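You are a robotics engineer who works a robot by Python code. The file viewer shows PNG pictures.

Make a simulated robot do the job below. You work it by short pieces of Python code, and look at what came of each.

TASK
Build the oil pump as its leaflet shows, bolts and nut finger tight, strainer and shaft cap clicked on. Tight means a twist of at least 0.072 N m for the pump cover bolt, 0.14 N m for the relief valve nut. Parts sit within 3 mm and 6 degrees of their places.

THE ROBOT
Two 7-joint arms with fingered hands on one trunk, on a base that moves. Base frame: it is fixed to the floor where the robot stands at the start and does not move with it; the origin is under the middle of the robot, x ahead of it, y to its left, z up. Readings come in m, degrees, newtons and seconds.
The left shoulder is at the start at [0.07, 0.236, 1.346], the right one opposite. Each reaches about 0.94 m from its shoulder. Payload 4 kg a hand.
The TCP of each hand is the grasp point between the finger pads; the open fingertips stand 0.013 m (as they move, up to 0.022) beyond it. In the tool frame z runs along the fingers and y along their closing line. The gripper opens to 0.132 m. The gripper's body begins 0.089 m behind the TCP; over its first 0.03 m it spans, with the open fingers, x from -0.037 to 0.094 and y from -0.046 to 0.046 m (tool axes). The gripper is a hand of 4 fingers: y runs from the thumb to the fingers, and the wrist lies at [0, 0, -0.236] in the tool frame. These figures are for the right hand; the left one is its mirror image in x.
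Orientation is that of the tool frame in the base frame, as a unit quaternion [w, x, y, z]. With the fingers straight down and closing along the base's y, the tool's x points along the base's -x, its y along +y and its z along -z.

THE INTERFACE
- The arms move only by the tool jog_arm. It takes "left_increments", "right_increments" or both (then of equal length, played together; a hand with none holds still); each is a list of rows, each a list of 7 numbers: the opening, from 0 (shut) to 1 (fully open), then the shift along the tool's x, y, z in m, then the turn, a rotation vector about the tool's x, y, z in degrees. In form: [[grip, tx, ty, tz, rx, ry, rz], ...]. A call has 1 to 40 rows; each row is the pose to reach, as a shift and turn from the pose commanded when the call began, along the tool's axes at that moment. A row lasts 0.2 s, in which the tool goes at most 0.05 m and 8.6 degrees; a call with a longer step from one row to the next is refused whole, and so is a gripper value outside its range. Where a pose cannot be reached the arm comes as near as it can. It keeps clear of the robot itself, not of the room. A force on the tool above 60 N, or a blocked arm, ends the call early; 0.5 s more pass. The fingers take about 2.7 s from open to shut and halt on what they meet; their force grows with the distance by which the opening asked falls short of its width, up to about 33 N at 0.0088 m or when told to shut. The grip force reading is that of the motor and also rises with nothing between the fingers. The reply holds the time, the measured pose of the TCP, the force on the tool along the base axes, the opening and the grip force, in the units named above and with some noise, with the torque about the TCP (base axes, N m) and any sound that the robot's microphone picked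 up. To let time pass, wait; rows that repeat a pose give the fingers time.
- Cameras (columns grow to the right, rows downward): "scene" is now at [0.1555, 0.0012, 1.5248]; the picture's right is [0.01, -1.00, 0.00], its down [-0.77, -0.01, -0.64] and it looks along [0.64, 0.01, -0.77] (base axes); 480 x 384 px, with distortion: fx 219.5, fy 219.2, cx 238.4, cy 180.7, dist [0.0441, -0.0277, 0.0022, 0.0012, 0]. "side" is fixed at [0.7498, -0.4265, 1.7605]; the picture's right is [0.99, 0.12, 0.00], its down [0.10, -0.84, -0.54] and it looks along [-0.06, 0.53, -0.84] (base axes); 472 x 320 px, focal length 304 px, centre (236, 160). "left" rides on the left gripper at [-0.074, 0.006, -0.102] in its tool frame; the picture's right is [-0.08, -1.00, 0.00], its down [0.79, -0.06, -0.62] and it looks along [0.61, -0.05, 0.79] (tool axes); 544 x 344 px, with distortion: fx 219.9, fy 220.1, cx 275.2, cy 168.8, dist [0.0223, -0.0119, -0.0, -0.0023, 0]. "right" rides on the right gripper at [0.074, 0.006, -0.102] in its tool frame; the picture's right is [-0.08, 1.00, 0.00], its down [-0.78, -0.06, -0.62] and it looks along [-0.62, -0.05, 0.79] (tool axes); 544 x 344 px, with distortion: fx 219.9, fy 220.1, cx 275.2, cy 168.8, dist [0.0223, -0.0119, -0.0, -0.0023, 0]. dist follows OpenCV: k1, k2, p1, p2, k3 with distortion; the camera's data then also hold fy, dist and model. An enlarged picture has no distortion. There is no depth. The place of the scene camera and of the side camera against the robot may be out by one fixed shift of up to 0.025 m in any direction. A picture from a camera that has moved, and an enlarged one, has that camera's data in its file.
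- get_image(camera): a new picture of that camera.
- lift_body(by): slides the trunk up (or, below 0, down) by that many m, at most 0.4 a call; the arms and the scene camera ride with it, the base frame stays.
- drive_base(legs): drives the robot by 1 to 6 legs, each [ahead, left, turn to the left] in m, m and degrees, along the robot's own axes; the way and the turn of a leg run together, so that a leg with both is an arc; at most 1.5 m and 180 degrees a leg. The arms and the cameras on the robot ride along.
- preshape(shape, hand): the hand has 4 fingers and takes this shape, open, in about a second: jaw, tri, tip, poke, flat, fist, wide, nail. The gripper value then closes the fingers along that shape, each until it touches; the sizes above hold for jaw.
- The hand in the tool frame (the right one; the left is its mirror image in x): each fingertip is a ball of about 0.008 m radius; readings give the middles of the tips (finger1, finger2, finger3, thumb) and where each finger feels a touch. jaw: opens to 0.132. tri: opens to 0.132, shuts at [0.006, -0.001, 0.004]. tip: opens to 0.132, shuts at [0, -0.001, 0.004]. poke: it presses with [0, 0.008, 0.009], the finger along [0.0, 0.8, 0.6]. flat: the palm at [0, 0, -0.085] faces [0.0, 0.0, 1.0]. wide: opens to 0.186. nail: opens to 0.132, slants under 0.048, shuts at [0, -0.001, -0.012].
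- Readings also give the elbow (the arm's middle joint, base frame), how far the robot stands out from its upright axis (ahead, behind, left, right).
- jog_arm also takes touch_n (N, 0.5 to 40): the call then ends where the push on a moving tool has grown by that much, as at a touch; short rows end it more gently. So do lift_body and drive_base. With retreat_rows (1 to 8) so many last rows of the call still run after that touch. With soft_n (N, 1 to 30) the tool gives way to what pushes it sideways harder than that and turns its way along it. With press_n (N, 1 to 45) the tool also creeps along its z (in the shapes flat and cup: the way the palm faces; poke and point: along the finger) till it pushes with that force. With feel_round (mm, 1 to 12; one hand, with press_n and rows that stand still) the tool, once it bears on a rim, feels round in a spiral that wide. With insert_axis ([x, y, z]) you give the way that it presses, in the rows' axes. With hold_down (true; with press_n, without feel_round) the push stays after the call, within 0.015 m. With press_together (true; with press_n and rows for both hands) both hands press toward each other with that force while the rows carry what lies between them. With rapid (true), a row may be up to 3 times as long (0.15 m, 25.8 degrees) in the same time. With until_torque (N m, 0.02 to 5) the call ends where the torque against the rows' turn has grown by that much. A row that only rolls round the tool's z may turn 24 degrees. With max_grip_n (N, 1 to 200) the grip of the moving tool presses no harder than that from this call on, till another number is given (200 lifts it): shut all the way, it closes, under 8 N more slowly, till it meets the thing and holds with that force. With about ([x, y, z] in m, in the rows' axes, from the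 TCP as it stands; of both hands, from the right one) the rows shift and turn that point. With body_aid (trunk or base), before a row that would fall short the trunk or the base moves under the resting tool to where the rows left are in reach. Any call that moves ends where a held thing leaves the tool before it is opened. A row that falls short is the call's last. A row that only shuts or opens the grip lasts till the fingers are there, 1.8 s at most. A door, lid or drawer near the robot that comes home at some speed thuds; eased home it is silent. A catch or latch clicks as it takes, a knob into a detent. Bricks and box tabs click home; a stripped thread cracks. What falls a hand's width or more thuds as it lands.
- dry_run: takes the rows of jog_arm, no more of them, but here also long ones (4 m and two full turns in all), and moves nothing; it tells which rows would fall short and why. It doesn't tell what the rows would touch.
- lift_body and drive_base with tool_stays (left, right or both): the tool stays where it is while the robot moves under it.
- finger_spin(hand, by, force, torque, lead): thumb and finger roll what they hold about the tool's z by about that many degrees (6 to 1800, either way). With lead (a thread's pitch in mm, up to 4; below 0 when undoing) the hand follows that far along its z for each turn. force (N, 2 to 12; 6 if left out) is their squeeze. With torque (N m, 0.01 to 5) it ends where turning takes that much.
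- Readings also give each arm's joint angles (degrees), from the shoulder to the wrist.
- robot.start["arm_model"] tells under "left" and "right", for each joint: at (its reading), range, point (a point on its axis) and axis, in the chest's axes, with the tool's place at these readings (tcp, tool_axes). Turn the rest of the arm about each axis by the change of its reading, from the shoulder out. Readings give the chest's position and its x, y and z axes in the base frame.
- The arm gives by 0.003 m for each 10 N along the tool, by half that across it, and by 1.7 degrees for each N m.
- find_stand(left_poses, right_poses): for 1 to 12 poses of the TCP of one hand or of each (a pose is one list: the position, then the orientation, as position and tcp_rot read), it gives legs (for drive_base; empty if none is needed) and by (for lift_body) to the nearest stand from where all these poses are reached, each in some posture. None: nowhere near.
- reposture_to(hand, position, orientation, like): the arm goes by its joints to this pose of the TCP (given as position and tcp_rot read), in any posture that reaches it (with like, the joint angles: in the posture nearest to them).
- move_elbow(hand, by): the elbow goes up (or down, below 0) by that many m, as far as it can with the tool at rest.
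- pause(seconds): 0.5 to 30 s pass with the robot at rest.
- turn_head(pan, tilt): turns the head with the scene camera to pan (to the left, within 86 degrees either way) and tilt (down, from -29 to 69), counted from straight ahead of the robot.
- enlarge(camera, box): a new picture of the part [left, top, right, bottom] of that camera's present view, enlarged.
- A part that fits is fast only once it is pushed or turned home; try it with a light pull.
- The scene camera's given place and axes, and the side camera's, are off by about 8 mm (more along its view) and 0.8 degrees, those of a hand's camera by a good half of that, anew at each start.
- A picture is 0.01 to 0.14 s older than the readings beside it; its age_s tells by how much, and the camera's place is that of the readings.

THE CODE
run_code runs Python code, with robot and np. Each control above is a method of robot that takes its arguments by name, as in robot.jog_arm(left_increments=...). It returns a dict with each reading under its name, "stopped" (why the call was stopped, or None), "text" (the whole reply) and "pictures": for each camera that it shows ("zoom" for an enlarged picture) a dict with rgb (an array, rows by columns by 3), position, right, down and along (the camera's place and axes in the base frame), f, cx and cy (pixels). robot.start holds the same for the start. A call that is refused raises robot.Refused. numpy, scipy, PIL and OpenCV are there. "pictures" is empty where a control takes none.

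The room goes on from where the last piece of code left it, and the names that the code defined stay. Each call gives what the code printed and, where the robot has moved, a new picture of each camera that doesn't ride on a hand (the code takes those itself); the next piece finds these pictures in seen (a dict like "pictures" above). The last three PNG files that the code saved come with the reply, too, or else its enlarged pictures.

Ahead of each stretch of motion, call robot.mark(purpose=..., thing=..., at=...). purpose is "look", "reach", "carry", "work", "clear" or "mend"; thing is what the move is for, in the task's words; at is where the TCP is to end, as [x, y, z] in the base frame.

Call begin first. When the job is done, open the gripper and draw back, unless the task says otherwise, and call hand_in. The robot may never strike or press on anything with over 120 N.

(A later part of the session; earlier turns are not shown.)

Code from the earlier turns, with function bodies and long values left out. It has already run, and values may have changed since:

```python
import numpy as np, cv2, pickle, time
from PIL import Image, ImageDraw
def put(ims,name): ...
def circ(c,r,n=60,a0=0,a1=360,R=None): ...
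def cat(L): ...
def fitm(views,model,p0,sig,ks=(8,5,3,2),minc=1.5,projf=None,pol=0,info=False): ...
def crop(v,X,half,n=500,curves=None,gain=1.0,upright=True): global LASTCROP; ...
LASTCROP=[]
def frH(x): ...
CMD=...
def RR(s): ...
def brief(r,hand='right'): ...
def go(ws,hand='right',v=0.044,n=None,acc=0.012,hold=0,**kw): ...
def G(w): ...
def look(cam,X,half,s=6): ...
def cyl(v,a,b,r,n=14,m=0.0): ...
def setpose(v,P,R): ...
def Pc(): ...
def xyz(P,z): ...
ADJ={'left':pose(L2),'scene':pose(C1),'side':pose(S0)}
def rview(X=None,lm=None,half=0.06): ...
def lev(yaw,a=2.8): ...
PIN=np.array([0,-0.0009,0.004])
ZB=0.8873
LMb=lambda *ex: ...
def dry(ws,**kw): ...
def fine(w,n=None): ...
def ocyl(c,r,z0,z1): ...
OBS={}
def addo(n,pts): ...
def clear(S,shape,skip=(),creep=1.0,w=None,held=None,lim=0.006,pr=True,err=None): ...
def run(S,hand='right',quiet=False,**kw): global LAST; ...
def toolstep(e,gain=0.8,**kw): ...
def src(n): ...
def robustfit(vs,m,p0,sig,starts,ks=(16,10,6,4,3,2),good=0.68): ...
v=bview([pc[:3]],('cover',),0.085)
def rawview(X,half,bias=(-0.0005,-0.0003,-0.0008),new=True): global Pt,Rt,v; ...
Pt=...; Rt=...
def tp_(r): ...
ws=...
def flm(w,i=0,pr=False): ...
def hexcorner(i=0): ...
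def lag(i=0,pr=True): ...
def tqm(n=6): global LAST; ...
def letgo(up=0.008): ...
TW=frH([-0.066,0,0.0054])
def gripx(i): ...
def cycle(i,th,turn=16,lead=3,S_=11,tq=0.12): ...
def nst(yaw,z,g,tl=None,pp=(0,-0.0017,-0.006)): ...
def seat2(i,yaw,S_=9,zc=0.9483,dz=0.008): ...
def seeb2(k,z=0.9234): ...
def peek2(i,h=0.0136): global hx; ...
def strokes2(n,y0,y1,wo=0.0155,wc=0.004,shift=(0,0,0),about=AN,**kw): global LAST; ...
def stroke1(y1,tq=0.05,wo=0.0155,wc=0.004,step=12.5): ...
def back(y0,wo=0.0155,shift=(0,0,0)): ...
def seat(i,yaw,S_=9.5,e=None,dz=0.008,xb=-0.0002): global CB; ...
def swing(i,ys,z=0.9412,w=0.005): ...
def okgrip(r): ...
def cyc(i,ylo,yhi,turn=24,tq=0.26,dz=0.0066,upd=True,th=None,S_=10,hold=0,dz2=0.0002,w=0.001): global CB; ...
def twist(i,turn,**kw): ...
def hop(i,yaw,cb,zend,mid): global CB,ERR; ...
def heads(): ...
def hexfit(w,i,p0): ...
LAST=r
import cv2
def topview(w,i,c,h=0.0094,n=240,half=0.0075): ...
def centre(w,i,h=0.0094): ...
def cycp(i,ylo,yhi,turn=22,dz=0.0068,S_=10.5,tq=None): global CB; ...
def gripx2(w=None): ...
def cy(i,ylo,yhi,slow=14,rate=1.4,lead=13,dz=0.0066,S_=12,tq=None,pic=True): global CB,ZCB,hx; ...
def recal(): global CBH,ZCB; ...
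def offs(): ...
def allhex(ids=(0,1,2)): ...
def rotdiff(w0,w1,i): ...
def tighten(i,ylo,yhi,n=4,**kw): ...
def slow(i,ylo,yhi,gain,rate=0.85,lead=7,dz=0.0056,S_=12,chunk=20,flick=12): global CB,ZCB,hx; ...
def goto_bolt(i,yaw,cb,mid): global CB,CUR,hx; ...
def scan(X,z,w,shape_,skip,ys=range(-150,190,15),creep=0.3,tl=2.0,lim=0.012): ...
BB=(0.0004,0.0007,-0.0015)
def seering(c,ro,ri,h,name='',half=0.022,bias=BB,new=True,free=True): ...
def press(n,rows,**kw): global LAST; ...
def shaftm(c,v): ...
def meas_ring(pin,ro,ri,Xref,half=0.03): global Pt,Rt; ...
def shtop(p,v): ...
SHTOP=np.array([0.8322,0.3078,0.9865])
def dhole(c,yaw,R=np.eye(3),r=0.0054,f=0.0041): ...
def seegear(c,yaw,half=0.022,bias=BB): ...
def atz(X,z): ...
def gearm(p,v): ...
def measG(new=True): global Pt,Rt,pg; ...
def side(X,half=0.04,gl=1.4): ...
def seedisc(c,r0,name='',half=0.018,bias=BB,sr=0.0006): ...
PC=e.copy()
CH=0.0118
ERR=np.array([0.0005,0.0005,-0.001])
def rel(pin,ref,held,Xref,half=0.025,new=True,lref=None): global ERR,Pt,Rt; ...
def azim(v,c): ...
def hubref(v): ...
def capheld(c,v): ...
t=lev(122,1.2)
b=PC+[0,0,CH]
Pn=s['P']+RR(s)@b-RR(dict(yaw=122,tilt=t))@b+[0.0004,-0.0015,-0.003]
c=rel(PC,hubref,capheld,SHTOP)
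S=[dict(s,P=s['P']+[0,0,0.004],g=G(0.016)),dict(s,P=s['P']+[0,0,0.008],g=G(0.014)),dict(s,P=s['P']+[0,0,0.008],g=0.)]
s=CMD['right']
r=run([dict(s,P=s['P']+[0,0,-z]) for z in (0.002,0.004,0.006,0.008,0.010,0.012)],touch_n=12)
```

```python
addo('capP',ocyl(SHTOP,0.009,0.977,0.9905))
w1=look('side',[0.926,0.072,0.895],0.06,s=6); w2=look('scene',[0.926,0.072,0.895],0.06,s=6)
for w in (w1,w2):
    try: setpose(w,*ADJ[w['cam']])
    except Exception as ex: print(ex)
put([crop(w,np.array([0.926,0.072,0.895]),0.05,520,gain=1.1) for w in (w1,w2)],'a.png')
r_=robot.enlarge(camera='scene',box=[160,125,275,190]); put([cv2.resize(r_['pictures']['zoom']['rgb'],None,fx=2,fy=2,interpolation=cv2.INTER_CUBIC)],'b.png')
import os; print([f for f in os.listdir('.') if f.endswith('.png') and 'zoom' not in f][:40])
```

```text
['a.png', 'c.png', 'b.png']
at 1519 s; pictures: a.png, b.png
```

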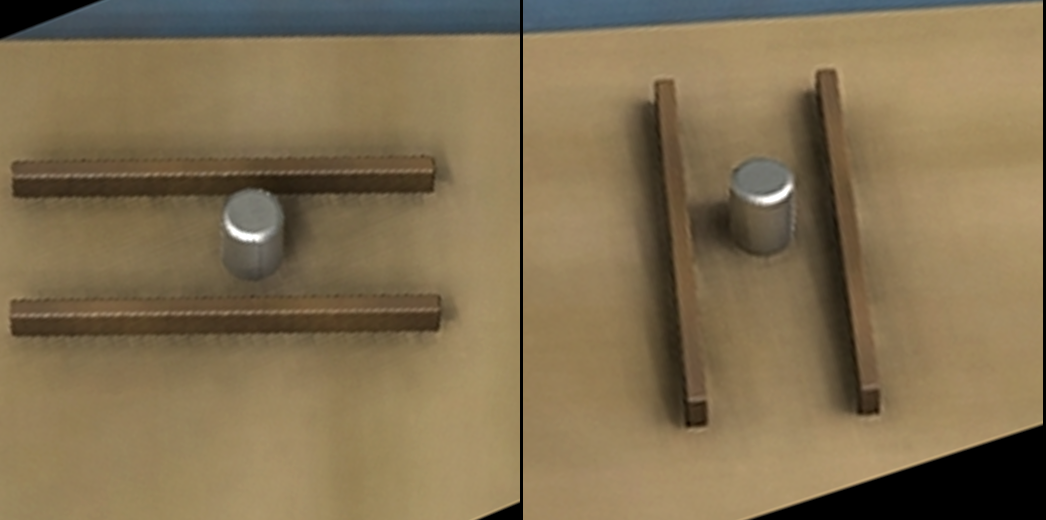

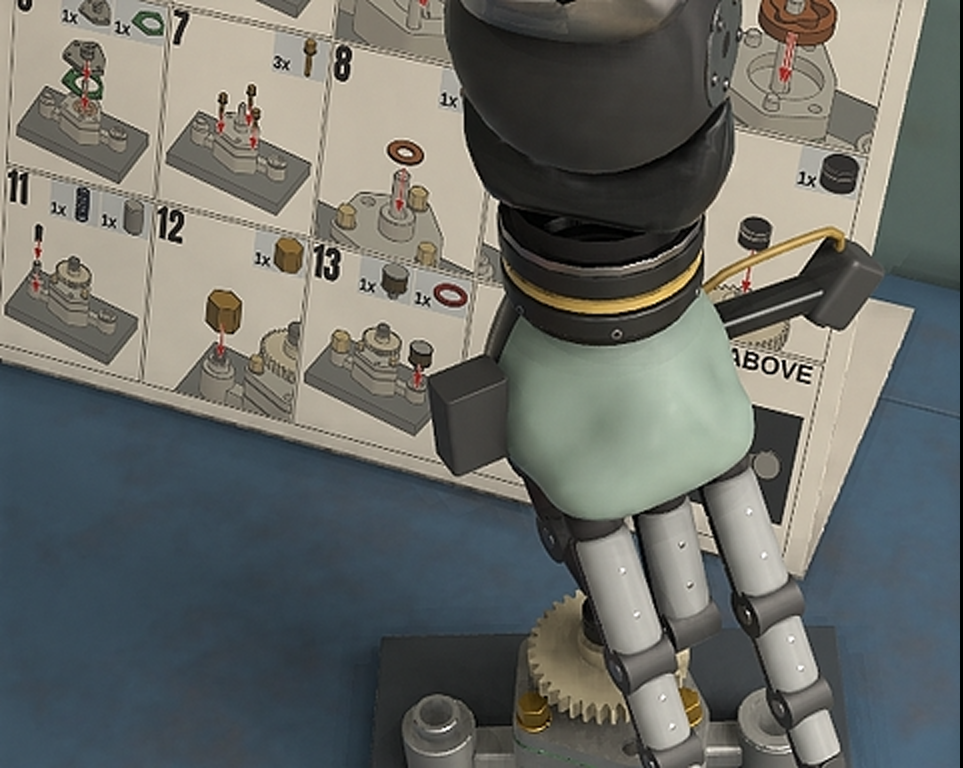

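```python
import datetime, inspect
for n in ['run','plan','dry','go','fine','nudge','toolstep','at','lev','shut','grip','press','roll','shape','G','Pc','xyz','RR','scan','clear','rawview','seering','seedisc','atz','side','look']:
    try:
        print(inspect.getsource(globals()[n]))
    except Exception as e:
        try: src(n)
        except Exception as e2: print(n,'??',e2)
print(OBS.keys() if hasattr(OBS,'keys') else OBS)
```

```text
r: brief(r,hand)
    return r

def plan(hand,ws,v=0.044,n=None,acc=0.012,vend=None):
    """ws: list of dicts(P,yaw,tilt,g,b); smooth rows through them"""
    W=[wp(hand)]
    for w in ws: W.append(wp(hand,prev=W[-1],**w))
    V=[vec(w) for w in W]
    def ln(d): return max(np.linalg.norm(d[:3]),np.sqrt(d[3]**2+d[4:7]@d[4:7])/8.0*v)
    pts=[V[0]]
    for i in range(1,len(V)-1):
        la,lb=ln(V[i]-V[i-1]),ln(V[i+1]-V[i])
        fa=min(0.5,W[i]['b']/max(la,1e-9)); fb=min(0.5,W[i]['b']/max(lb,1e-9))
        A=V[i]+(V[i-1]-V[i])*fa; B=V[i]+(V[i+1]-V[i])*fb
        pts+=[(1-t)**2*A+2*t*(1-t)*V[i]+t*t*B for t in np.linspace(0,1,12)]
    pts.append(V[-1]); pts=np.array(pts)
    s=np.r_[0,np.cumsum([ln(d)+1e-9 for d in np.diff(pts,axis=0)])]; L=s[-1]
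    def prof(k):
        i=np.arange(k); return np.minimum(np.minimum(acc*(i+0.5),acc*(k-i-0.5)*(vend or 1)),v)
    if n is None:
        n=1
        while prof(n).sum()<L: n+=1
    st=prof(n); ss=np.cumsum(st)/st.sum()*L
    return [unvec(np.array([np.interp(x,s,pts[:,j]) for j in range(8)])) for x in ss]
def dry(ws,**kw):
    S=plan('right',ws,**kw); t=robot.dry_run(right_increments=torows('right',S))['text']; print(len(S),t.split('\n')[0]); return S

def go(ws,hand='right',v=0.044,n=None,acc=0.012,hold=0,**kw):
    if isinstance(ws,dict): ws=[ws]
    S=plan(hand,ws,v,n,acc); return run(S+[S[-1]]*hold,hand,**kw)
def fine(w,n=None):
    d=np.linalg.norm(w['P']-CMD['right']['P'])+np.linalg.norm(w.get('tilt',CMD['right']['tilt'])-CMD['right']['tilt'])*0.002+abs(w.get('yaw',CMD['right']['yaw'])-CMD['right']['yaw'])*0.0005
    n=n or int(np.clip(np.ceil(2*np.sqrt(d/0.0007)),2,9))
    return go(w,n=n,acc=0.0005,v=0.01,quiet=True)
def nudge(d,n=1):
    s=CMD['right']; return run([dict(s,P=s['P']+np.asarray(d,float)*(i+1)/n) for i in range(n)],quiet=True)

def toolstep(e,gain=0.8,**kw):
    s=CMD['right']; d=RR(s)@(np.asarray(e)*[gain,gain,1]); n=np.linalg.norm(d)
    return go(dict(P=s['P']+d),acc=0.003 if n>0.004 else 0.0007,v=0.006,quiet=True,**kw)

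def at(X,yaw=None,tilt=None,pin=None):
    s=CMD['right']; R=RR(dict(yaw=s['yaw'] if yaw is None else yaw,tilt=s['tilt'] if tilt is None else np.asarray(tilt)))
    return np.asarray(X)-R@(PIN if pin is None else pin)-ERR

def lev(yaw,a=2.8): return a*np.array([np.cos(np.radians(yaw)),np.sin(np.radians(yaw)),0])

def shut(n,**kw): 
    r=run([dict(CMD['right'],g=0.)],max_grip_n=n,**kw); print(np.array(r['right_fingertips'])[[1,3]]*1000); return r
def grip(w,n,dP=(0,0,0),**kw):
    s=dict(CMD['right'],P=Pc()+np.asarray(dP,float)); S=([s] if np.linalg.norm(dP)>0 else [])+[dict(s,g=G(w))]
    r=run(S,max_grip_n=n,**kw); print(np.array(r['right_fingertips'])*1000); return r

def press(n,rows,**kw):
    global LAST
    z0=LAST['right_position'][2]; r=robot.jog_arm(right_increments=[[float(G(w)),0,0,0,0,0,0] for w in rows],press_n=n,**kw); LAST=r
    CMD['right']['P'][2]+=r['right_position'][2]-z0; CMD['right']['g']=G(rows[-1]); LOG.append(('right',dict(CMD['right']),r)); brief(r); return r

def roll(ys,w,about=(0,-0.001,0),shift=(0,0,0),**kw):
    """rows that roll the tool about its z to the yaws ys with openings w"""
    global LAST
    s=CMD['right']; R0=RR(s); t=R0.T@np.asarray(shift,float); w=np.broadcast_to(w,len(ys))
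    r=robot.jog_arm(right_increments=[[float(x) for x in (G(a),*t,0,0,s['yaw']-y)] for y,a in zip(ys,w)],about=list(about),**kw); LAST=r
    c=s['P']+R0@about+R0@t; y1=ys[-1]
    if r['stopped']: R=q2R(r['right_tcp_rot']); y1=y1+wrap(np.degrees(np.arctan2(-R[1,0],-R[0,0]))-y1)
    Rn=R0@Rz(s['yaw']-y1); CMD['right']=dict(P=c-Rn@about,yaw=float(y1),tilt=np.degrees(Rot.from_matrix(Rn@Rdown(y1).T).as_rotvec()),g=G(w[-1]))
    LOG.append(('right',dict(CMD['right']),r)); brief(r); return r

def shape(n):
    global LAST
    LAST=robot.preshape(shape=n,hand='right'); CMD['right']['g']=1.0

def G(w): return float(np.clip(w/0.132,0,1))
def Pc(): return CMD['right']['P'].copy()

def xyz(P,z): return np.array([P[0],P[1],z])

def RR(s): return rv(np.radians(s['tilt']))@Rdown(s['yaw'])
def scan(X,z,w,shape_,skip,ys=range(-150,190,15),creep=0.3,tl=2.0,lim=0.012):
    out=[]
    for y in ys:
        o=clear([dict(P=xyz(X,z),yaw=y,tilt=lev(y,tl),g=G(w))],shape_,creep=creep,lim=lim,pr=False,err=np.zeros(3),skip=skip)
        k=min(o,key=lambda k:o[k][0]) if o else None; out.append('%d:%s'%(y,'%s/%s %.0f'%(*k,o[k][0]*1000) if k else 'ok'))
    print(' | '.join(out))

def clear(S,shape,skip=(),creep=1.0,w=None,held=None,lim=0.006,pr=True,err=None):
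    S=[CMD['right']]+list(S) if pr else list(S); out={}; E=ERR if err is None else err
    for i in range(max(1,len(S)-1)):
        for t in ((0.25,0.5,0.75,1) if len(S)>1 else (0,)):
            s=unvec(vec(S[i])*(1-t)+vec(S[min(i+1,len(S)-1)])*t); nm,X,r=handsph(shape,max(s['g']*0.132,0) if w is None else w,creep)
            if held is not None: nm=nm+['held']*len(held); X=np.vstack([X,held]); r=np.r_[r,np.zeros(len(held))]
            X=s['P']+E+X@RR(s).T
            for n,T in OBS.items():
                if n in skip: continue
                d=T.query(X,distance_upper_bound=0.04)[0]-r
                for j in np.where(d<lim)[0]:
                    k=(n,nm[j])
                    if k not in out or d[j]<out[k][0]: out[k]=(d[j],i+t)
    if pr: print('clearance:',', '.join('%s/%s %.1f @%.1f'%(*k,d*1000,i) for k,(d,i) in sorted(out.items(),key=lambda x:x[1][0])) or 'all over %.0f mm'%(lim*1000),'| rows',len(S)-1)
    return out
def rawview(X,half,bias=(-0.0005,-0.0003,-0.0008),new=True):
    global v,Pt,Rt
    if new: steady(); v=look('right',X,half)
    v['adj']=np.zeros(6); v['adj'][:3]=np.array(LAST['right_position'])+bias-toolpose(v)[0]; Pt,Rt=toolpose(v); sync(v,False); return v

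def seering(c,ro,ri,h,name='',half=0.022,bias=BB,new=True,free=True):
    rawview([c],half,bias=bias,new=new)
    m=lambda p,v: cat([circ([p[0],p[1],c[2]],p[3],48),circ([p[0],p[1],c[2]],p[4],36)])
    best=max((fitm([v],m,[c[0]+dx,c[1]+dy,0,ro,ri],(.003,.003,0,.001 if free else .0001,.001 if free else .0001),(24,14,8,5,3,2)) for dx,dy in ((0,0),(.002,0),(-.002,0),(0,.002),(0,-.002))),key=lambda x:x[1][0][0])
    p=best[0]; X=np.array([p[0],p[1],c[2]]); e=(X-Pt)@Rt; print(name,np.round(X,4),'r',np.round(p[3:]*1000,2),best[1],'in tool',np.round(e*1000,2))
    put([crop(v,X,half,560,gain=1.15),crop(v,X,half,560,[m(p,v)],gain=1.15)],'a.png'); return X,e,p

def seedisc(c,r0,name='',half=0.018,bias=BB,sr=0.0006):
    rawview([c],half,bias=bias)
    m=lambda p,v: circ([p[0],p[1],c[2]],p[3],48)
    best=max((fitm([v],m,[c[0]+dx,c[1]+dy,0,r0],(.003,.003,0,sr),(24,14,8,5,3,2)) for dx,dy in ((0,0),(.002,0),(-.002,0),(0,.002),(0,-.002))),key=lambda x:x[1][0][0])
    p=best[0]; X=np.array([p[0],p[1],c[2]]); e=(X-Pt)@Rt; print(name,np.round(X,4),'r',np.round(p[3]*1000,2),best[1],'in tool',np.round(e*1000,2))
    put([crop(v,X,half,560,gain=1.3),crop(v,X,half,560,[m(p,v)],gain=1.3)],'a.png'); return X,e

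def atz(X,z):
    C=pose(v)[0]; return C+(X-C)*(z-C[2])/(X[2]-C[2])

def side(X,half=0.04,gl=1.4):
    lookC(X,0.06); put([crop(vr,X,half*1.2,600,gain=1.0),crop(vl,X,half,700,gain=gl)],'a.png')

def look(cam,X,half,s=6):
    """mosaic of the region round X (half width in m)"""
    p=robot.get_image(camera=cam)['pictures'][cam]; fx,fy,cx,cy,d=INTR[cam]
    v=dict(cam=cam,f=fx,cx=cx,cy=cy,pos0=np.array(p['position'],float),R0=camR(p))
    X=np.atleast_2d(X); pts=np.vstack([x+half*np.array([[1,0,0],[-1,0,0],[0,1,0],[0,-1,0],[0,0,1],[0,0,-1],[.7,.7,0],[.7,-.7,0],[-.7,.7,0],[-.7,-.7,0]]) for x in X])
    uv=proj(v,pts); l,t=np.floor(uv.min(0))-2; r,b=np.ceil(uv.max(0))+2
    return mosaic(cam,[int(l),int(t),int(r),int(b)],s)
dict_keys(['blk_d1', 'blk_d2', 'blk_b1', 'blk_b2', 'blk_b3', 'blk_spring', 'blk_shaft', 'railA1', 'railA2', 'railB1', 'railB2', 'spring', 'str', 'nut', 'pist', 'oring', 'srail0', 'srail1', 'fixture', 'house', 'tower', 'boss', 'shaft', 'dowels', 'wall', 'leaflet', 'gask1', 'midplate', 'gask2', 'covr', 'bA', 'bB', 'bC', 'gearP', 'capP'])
at 1519 s; pictures: none, as the robot has not moved
```

```python
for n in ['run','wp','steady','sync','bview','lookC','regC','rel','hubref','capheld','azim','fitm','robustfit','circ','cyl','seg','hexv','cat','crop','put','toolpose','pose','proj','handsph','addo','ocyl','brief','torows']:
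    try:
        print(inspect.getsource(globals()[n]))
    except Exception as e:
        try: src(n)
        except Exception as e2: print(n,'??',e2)
for k in ['pist','spring','nut','oring','str','railA1','railA2','railB1','railB2','blk_spring','tower','boss']:
    D=OBS[k].data; print(k,np.round(D.min(0),4),np.round(D.max(0),4))
print(CMD['right'],ERR,PIN)
```

```text
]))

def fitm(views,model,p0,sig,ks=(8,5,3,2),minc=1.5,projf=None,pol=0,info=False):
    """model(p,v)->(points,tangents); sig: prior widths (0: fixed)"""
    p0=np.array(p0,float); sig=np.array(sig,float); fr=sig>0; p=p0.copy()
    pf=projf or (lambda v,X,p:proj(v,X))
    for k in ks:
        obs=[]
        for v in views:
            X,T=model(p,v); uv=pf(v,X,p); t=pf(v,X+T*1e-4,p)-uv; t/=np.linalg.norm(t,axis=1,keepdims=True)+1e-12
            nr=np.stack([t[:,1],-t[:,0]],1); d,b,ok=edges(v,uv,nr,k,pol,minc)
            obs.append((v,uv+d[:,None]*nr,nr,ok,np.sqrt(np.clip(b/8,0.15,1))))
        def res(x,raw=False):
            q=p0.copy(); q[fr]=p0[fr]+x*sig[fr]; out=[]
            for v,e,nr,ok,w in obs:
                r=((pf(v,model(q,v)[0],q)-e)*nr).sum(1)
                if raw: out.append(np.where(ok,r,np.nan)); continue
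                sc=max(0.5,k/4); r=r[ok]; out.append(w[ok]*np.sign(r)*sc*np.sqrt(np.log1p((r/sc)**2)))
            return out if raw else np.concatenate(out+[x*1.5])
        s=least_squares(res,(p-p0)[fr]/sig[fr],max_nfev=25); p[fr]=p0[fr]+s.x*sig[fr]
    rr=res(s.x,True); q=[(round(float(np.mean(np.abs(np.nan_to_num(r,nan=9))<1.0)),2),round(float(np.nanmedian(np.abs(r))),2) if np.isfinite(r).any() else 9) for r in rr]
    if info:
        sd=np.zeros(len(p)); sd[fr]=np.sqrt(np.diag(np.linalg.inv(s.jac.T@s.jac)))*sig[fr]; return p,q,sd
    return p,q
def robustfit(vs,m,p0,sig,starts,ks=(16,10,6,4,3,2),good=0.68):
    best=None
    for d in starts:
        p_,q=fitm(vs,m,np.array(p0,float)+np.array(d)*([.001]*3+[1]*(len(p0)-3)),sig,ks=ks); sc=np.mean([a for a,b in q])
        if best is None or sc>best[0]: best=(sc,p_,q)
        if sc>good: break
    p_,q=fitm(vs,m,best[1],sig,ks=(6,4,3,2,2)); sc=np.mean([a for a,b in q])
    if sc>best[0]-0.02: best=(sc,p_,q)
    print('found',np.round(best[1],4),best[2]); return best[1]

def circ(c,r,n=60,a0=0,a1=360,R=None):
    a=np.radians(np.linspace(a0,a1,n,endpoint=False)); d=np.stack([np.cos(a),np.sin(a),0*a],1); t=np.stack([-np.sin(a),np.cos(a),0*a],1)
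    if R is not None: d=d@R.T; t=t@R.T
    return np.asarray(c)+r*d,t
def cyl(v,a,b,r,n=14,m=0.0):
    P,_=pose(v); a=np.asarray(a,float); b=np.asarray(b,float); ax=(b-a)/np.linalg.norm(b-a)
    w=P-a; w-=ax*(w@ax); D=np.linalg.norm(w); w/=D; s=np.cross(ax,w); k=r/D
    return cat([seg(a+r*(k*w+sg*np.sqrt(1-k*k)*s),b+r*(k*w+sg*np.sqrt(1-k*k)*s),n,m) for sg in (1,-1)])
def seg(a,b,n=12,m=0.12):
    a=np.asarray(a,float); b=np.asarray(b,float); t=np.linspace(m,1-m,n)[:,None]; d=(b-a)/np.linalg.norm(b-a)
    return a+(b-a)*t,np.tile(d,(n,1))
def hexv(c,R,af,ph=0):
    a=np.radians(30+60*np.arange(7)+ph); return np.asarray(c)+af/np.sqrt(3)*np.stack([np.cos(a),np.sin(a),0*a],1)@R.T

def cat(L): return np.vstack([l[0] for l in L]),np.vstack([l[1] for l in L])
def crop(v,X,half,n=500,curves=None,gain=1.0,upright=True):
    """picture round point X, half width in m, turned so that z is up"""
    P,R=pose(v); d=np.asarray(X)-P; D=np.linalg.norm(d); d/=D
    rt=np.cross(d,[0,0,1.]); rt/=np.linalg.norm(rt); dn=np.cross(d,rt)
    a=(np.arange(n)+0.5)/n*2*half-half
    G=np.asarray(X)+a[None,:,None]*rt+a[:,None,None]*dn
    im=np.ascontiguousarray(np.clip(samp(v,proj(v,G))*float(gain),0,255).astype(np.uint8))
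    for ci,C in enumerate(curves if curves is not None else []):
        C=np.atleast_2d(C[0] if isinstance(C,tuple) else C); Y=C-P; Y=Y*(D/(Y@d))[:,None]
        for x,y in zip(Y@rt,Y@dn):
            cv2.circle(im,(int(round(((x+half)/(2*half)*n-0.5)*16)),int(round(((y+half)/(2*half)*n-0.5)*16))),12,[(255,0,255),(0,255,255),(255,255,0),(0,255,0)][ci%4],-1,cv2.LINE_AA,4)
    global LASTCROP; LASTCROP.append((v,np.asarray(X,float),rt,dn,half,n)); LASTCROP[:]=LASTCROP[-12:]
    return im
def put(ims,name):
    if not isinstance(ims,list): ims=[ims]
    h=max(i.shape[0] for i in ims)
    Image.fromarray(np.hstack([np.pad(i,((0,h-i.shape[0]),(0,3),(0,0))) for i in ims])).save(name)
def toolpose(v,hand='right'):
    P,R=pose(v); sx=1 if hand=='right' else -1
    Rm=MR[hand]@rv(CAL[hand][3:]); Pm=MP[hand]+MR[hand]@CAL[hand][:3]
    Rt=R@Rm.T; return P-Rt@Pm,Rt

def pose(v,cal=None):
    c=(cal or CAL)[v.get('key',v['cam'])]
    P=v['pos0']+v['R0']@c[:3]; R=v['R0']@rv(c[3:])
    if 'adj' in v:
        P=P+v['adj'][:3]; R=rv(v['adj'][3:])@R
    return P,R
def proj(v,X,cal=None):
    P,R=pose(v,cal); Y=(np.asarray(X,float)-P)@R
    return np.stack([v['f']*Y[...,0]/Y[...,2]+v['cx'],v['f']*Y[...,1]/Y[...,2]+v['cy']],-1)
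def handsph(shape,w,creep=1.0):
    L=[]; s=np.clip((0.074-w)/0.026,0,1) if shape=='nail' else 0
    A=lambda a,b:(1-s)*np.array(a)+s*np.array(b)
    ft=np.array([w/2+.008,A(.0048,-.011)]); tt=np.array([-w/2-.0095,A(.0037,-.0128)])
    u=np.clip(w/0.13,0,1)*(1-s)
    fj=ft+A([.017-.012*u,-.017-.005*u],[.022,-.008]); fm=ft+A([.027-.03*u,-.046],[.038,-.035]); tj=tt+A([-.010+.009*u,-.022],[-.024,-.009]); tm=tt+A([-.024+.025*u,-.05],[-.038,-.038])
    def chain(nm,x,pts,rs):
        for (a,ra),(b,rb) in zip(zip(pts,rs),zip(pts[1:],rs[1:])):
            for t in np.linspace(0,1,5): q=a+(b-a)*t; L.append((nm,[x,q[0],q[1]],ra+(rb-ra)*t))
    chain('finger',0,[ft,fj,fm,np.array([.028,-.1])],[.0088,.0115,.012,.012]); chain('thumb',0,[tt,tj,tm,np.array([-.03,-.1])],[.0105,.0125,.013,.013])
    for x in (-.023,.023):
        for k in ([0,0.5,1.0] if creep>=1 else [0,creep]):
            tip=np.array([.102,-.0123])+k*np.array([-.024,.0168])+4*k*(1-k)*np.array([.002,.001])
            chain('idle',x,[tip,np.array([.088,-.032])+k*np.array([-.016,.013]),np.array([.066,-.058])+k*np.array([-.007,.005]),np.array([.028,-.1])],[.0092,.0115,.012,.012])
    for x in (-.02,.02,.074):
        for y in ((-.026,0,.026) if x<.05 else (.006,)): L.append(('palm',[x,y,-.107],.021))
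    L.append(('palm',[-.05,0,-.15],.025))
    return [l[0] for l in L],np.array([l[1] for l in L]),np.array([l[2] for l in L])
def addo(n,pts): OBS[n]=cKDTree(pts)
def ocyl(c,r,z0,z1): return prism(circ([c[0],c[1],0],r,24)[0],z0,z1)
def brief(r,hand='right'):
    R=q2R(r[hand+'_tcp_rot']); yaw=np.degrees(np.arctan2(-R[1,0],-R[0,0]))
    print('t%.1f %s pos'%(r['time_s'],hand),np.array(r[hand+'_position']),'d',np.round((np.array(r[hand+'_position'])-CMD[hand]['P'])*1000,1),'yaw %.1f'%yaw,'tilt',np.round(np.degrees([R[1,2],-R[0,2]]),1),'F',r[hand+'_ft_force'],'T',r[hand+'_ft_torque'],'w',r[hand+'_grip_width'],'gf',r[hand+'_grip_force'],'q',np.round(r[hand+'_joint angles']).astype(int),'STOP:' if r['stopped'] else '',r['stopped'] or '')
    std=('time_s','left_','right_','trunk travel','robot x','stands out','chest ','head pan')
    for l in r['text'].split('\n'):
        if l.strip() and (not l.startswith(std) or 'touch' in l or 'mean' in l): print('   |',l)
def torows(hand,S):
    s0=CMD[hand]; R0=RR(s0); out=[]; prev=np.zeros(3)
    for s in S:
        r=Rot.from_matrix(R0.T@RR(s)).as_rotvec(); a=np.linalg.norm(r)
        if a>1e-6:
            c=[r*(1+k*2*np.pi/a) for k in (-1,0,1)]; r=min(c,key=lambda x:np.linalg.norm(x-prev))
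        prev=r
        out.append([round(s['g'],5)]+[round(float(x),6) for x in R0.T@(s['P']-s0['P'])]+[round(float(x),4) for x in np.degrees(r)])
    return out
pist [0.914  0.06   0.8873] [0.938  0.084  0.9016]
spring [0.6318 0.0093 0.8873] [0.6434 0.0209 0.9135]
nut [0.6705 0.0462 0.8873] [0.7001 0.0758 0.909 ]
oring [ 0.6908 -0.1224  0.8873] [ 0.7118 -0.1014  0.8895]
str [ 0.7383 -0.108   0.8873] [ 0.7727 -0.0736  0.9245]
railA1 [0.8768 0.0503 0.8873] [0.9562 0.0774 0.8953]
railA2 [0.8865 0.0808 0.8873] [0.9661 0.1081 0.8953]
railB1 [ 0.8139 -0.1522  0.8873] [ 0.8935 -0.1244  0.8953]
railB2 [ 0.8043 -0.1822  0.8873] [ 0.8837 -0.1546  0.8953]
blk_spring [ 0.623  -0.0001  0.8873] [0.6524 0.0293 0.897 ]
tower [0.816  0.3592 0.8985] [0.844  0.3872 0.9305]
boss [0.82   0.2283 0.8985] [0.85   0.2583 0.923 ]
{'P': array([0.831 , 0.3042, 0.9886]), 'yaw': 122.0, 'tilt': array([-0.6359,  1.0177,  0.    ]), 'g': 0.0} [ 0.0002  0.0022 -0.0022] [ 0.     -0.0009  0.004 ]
at 1519 s; pictures: none, as the robot has not moved
```

```python
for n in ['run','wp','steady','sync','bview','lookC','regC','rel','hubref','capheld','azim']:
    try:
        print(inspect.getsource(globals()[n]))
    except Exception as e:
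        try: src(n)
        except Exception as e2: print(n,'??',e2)
p=robot.get_image(camera='side')['pictures']['side']; Image.fromarray(p['rgb']).resize((944,640)).save('s.png')
vs_=look('side',[[0.927,0.07,0.895]],0.04); vs2=look('side',[[0.66,0.04,0.895]],0.06)
put([crop(vs_,[0.927,0.07,0.895],0.04,500),crop(vs2,[0.66,0.04,0.895],0.06,600)],'a.png')
import os; print([f for f in os.listdir('.') if f.endswith('png')])
```

```text
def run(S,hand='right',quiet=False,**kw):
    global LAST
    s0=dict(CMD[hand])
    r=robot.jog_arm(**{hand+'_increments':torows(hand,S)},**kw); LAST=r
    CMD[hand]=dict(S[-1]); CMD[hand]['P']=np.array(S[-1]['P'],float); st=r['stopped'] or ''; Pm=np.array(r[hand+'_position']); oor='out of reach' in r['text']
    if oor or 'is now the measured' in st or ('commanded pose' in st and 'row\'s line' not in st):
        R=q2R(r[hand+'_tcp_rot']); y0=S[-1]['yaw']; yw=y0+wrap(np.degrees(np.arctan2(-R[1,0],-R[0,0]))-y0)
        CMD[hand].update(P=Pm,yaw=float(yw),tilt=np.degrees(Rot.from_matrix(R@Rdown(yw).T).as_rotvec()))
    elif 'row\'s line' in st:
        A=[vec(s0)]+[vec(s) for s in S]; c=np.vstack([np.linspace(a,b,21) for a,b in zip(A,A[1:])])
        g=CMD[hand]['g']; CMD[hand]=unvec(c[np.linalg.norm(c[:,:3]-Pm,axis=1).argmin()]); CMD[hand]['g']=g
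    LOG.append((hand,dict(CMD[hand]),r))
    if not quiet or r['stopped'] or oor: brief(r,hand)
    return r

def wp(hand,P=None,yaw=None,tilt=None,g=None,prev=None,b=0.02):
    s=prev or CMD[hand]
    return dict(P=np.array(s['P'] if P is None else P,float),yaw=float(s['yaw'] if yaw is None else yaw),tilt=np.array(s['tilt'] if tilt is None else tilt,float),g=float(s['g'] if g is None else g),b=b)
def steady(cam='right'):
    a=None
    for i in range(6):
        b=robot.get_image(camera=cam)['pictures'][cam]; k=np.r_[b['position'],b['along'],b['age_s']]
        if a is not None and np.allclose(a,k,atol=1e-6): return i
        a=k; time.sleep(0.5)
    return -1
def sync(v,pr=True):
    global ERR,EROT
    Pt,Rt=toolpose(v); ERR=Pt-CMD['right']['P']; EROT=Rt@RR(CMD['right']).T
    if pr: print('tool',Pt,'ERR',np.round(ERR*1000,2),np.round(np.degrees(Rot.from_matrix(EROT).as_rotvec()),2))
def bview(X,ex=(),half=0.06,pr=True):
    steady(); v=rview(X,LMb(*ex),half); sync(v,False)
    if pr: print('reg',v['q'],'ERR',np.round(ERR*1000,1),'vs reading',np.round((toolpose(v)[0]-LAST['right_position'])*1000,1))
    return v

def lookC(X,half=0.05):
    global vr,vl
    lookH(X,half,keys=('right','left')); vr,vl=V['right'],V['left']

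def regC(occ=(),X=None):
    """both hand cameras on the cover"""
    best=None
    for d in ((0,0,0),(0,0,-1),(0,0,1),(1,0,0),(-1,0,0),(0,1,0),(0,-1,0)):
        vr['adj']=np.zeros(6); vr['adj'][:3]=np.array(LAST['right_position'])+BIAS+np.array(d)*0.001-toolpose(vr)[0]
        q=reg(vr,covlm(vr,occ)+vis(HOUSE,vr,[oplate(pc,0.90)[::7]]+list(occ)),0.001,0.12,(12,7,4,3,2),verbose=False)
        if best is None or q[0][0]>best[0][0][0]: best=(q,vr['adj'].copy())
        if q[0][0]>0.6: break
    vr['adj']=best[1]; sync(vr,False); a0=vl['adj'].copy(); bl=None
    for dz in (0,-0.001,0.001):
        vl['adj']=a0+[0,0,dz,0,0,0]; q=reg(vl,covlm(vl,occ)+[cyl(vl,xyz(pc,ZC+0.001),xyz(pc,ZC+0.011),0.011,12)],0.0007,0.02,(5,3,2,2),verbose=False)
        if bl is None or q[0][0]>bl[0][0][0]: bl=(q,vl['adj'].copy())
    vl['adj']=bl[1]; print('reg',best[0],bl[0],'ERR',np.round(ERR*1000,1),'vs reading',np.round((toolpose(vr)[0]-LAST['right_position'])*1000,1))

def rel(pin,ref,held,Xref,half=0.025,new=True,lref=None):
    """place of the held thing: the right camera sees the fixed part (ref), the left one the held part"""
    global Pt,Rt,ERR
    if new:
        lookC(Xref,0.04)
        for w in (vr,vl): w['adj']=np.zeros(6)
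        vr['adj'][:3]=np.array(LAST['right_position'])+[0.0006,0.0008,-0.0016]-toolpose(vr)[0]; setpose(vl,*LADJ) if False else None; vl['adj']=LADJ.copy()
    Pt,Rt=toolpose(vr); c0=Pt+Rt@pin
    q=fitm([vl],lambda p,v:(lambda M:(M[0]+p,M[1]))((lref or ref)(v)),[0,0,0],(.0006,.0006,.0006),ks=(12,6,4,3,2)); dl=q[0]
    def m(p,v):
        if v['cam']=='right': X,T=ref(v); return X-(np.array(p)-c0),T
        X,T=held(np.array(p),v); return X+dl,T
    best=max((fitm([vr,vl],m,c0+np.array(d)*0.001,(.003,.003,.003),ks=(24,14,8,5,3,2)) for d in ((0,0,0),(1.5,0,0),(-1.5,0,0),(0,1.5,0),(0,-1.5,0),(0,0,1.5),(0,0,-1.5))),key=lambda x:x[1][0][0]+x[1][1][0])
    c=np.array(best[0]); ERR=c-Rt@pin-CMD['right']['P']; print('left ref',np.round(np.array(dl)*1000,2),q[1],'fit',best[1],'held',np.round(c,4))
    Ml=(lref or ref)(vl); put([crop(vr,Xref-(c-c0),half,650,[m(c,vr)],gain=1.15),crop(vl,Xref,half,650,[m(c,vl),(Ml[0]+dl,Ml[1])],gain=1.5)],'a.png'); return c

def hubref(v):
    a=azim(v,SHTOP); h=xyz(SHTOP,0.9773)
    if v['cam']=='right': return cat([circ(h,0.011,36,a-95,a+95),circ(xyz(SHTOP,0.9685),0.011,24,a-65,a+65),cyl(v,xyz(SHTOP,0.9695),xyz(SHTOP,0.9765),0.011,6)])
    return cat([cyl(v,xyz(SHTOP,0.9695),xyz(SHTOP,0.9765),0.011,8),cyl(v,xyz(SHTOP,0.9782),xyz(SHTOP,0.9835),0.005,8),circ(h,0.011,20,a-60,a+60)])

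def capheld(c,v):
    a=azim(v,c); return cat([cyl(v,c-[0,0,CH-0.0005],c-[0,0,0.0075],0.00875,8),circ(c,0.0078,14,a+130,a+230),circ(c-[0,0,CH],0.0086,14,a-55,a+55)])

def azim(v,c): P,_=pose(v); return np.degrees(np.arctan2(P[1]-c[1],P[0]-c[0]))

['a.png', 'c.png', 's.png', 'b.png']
at 1519 s; pictures: s.png, a.png
```

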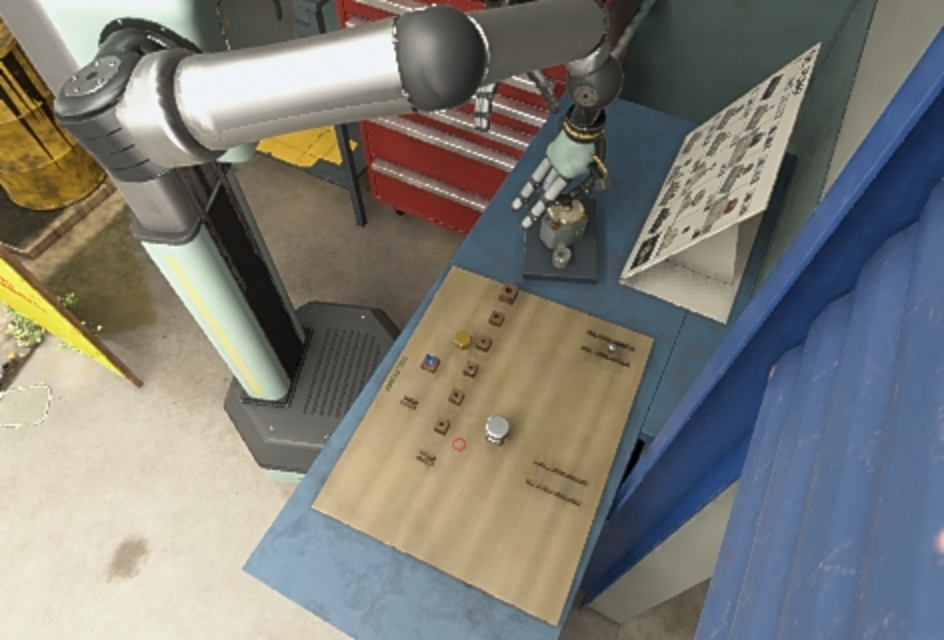

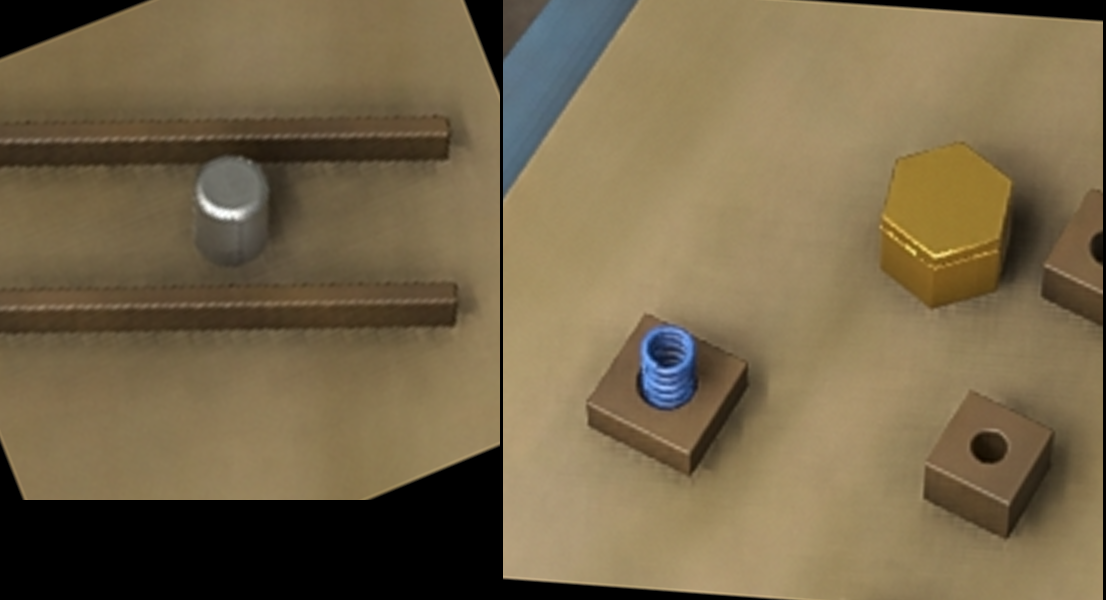

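```python
PI0=np.array([0.927,0.070,0.9016]); TW=np.array(frH(-0.066,0)); TW=xyz(TW,0.9304); print(TW)
scan(PI0,0.8955,0.02,'nail',('pist','gask2','midplate'),creep=0.3)
print()
scan(TW,0.933,0.016,'nail',('tower','gask2','midplate'),creep=0.5,lim=0.02)
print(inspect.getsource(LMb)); 
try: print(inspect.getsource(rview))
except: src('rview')
ws=[dict(P=Pc()+[0,0,0.035],b=0.02,g=G(0.004)),dict(P=[0.85,0.17,1.02],yaw=100,b=0.06,g=G(0.02)),dict(P=xyz(PI0,0.925),yaw=80,tilt=lev(80,2),g=G(0.02))]
S=dry(ws); clear(S,'nail',skip=('gask2','midplate'),creep=0.3,lim=0.015)
```

```text
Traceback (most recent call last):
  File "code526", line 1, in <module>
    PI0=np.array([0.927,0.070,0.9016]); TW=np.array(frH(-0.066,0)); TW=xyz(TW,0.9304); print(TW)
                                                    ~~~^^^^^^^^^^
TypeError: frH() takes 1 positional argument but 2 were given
at 1519 s; pictures: none, as the robot has not moved
```

```python
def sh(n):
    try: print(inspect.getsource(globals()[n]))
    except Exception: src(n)
sh('frH'); sh('LMb'); sh('rview'); sh('lookH'); sh('reg')
PI0=np.array([0.927,0.070,0.9016]); TW=xyz(frH([-0.066,0,0]),0.9304); print(TW)
scan(PI0,0.8955,0.02,'nail',('pist','gask2','midplate'),creep=0.3)
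print()
scan(TW,0.933,0.016,'nail',('tower','gask2','midplate'),creep=0.5,lim=0.02)
ws=[dict(P=Pc()+[0,0,0.035],b=0.02,g=G(0.004)),dict(P=[0.85,0.17,1.02],yaw=100,b=0.06,g=G(0.02)),dict(P=xyz(PI0,0.925),yaw=80,tilt=lev(80,2),g=G(0.02))]
S=dry(ws); clear(S,'nail',skip=('gask2','midplate'),creep=0.3,lim=0.015)
```

```text
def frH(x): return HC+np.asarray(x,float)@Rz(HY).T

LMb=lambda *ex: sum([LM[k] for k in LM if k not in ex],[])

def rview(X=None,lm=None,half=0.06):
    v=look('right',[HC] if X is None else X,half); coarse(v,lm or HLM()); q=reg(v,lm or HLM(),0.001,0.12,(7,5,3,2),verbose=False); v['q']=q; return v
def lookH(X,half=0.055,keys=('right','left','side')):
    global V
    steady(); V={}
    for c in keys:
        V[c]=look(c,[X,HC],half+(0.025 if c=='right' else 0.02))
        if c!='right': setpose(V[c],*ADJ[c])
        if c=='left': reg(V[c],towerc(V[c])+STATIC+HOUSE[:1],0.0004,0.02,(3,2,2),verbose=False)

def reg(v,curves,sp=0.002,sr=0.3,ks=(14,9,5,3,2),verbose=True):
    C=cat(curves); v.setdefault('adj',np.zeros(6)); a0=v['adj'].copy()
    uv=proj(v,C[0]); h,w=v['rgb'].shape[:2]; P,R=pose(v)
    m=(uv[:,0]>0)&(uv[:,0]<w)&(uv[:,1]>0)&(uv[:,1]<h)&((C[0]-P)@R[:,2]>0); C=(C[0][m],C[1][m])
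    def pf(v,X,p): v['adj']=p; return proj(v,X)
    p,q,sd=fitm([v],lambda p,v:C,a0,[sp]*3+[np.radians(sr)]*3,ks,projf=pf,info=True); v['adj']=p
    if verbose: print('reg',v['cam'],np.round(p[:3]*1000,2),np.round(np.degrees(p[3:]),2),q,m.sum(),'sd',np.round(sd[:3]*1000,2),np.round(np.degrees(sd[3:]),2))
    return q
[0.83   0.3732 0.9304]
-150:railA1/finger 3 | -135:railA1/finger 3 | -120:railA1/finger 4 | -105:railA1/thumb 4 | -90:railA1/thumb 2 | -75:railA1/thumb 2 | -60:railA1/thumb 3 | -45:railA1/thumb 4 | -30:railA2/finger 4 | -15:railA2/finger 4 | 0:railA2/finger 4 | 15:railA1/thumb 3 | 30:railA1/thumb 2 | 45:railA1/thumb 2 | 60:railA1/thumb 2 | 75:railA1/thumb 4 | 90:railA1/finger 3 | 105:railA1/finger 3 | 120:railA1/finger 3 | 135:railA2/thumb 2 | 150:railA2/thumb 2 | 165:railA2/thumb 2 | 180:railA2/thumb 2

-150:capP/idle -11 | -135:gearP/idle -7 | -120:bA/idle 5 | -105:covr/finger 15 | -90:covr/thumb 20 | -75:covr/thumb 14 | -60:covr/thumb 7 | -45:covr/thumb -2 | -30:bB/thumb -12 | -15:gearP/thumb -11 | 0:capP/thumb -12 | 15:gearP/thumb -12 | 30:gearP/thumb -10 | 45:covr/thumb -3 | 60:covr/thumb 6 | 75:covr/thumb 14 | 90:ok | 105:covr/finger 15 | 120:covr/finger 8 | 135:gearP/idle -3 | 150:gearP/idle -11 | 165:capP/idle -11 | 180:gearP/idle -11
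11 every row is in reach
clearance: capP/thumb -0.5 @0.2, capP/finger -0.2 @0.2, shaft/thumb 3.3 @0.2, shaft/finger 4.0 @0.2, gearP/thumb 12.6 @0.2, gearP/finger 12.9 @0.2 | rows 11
at 1519 s; pictures: scene, side
```

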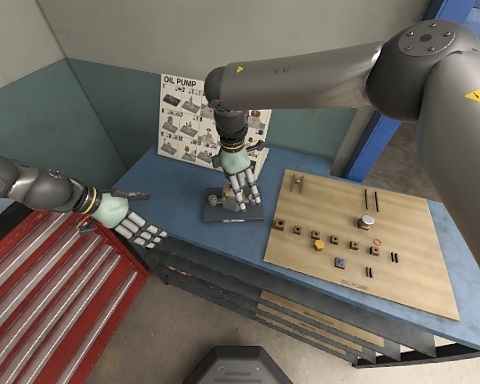

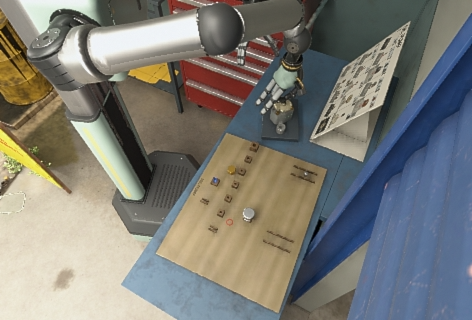

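```python
robot.mark(purpose='reach',thing='relief valve piston',at=[0.927,0.070,0.8955])
ws=[dict(P=Pc()+[0,0,0.035],b=0.02,g=G(0.004)),dict(P=[0.85,0.17,1.02],yaw=100,b=0.06,g=G(0.018)),dict(P=xyz(PI0,0.915),yaw=85,tilt=lev(85,2),g=G(0.018))]
r=go(ws)
X,e=seedisc(PI0,0.005,'piston',half=0.02)
def pistm(c,v,top=True):
    a=azim(v,c); return cat([cyl(v,c-[0,0,0.013],c-[0,0,0.0015],0.0061,10),circ(c-[0,0,0.001],0.0061,16,a+110,a+250),circ(c-[0,0,0.0135],0.0061,14,a-60,a+60)])
p=robustfit([v],lambda p,v:pistm(np.array(p),v),X,(.002,.002,.0003),[(0,0,0),(1,0,0),(-1,0,0),(0,1,0),(0,-1,0)])
print('in tool',(p-Pt)@Rt*1000)
put([crop(v,p,0.02,600,gain=1.1),crop(v,p,0.02,600,[pistm(p,v)],gain=1.1)],'a.png')
```

```text
t1522.5 right pos [0.9304 0.0703 0.9128] d [ 3.4  0.3 -2.2] yaw 85.4 tilt [0.3 2.3] F [0.1, -0.4, 0.0] T [-0.02, 0.02, -0.01] w 0.0173 gf 0.0 q [  94   11 -129   44  -66   31  -48]  
   | right joints allow a turn about the tool's z of: [250.0, -140.0]
piston [0.9263 0.071  0.9016] r 5.49 [(0.48, 0.42)] in tool [0.39 4.05 9.88]
found [0.9272 0.0703 0.9016] [(0.22, 0.32)]
in tool [1.0305 3.0876 9.8613]
at 1523 s; pictures: scene, side, a.png
```

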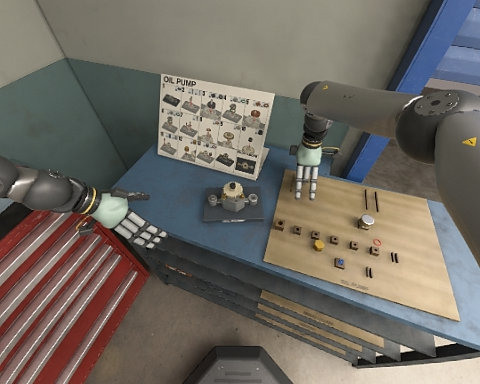

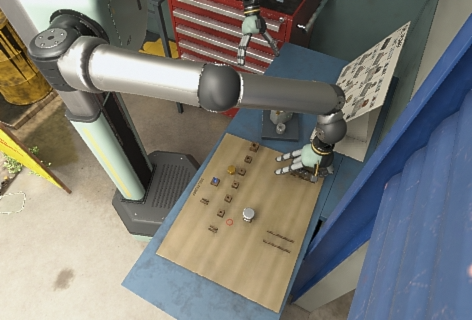

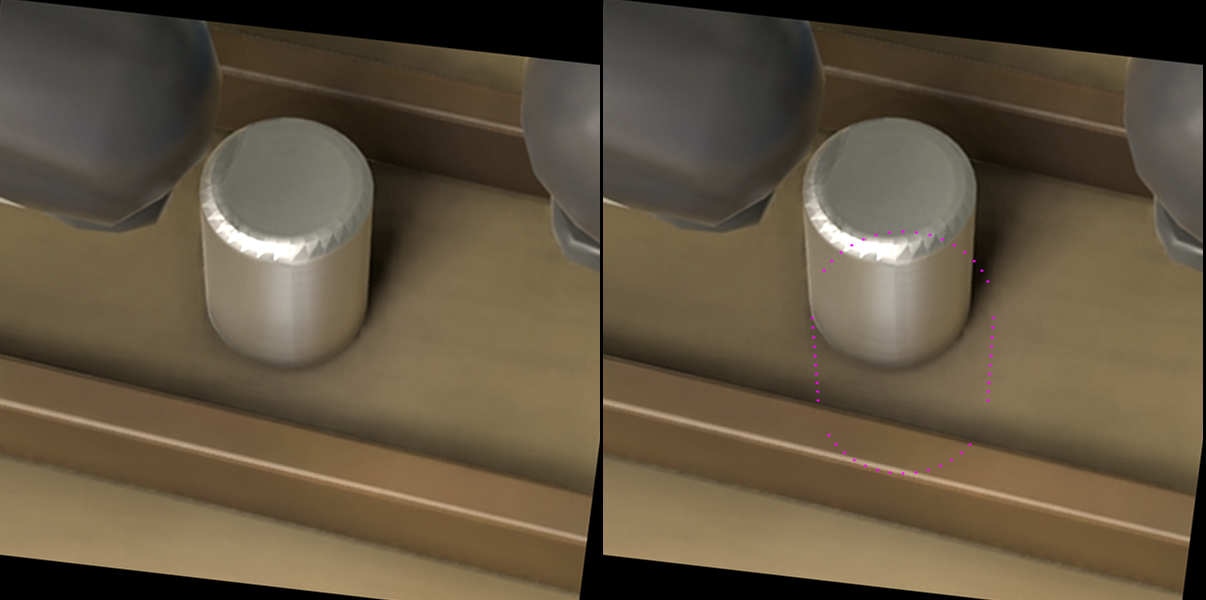

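```python
v_,Xc,rt,dn,half,n=LASTCROP[-1]
Xg=atz(Xc+rt*(287-300)/600*2*half+dn*(185-300)/600*2*half,0.9016); print(Xg)
def pistm(c,v,r=0.006,H=0.0143):
    a=azim(v,c); return cat([cyl(v,c-[0,0,H-0.0015],c-[0,0,0.0015],r,10),circ(c,r-0.0009,16,a+120,a+240),circ(c-[0,0,0.0009],r,16,a-70,a+70),circ(c-[0,0,H-0.0009],r,14,a-60,a+60)])
q=fitm([v],lambda p,v:pistm(np.array(p[:3]),v,p[3],p[2]-ZB),[*Xg,0.006],(.002,.002,.001,.0004),(14,8,5,3,2)); p=q[0]; print(q)
PI=p[:3]; print('in tool',(PI-Pt)@Rt*1000)
put([crop(v,PI,0.02,600,gain=1.1),crop(v,PI,0.02,600,[pistm(PI,v,p[3],p[2]-ZB)],gain=1.1)],'a.png')
scan(PI,0.8955,0.018,'nail',('pist','gask2','midplate'),creep=0.3,ys=range(55,120,10))
```

```text
[0.9267 0.0796 0.9016]
(array([0.9267, 0.0793, 0.9028, 0.006 ]), [(0.55, 0.24)])
in tool [-7.9092  4.4482  8.7177]
55:railA2/finger 5 | 65:railA2/finger 7 | 75:railA2/thumb 7 | 85:railA2/thumb 5 | 95:railA2/thumb 3 | 105:railA2/thumb 2 | 115:railA2/thumb 2
at 1523 s; pictures: a.png
```

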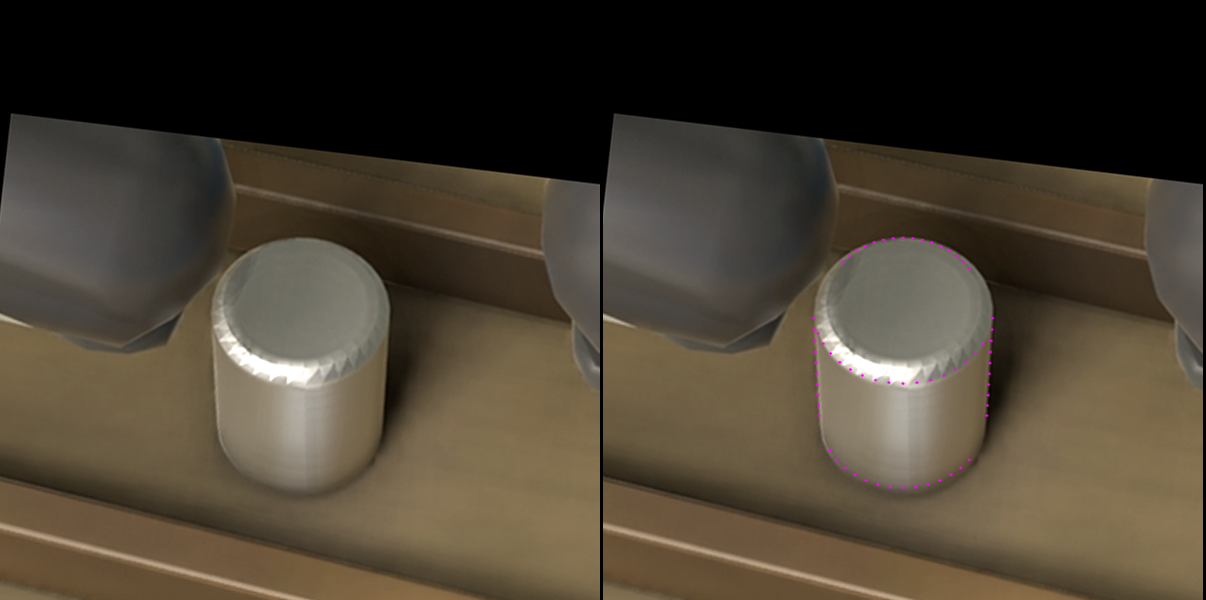

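```python
e=(PI-Pt)@Rt
r=toolstep(e-np.array([0,-0.001,-0.0015]),gain=0.95)
def seepist(c,H=0.0158,half=0.02,bias=BB,name='piston'):
    rawview([c],half,bias=bias)
    best=max((fitm([v],lambda p,v:pistm(np.array(p),v,0.006,H),c+[dx,dy,0],(.002,.002,.0001),(20,12,8,5,3,2)) for dx,dy in ((0,0),(.002,0),(-.002,0),(0,.002),(0,-.002))),key=lambda x:x[1][0][0])
    p=best[0]; e=(p-Pt)@Rt; print(name,np.round(p,4),best[1],'in tool',np.round(e*1000,2))
    put([crop(v,p,half,560,gain=1.1),crop(v,p,half,560,[pistm(p,v,0.006,H)],gain=1.1)],'a.png'); return p,e
PI,e=seepist(xyz(PI,0.9031)); brief(LAST)
```

```text
piston [0.9267 0.0795 0.9031] [(0.53, 0.21)] in tool [-1.39 -3.36 -1.95]
t1524.0 right pos [0.9228 0.0777 0.9028] d [ 0.7 -0.3 -2.2] yaw 85.4 tilt [0.3 2.3] F [-0.1, -0.2, 0.2] T [0.03, 0.0, 0.03] w 0.0173 gf 0.1 q [  93   12 -127   47  -65   28  -46]  
   | right joints allow a turn about the tool's z of: [240.0, -140.0]
at 1524 s; pictures: scene, side, a.png
```

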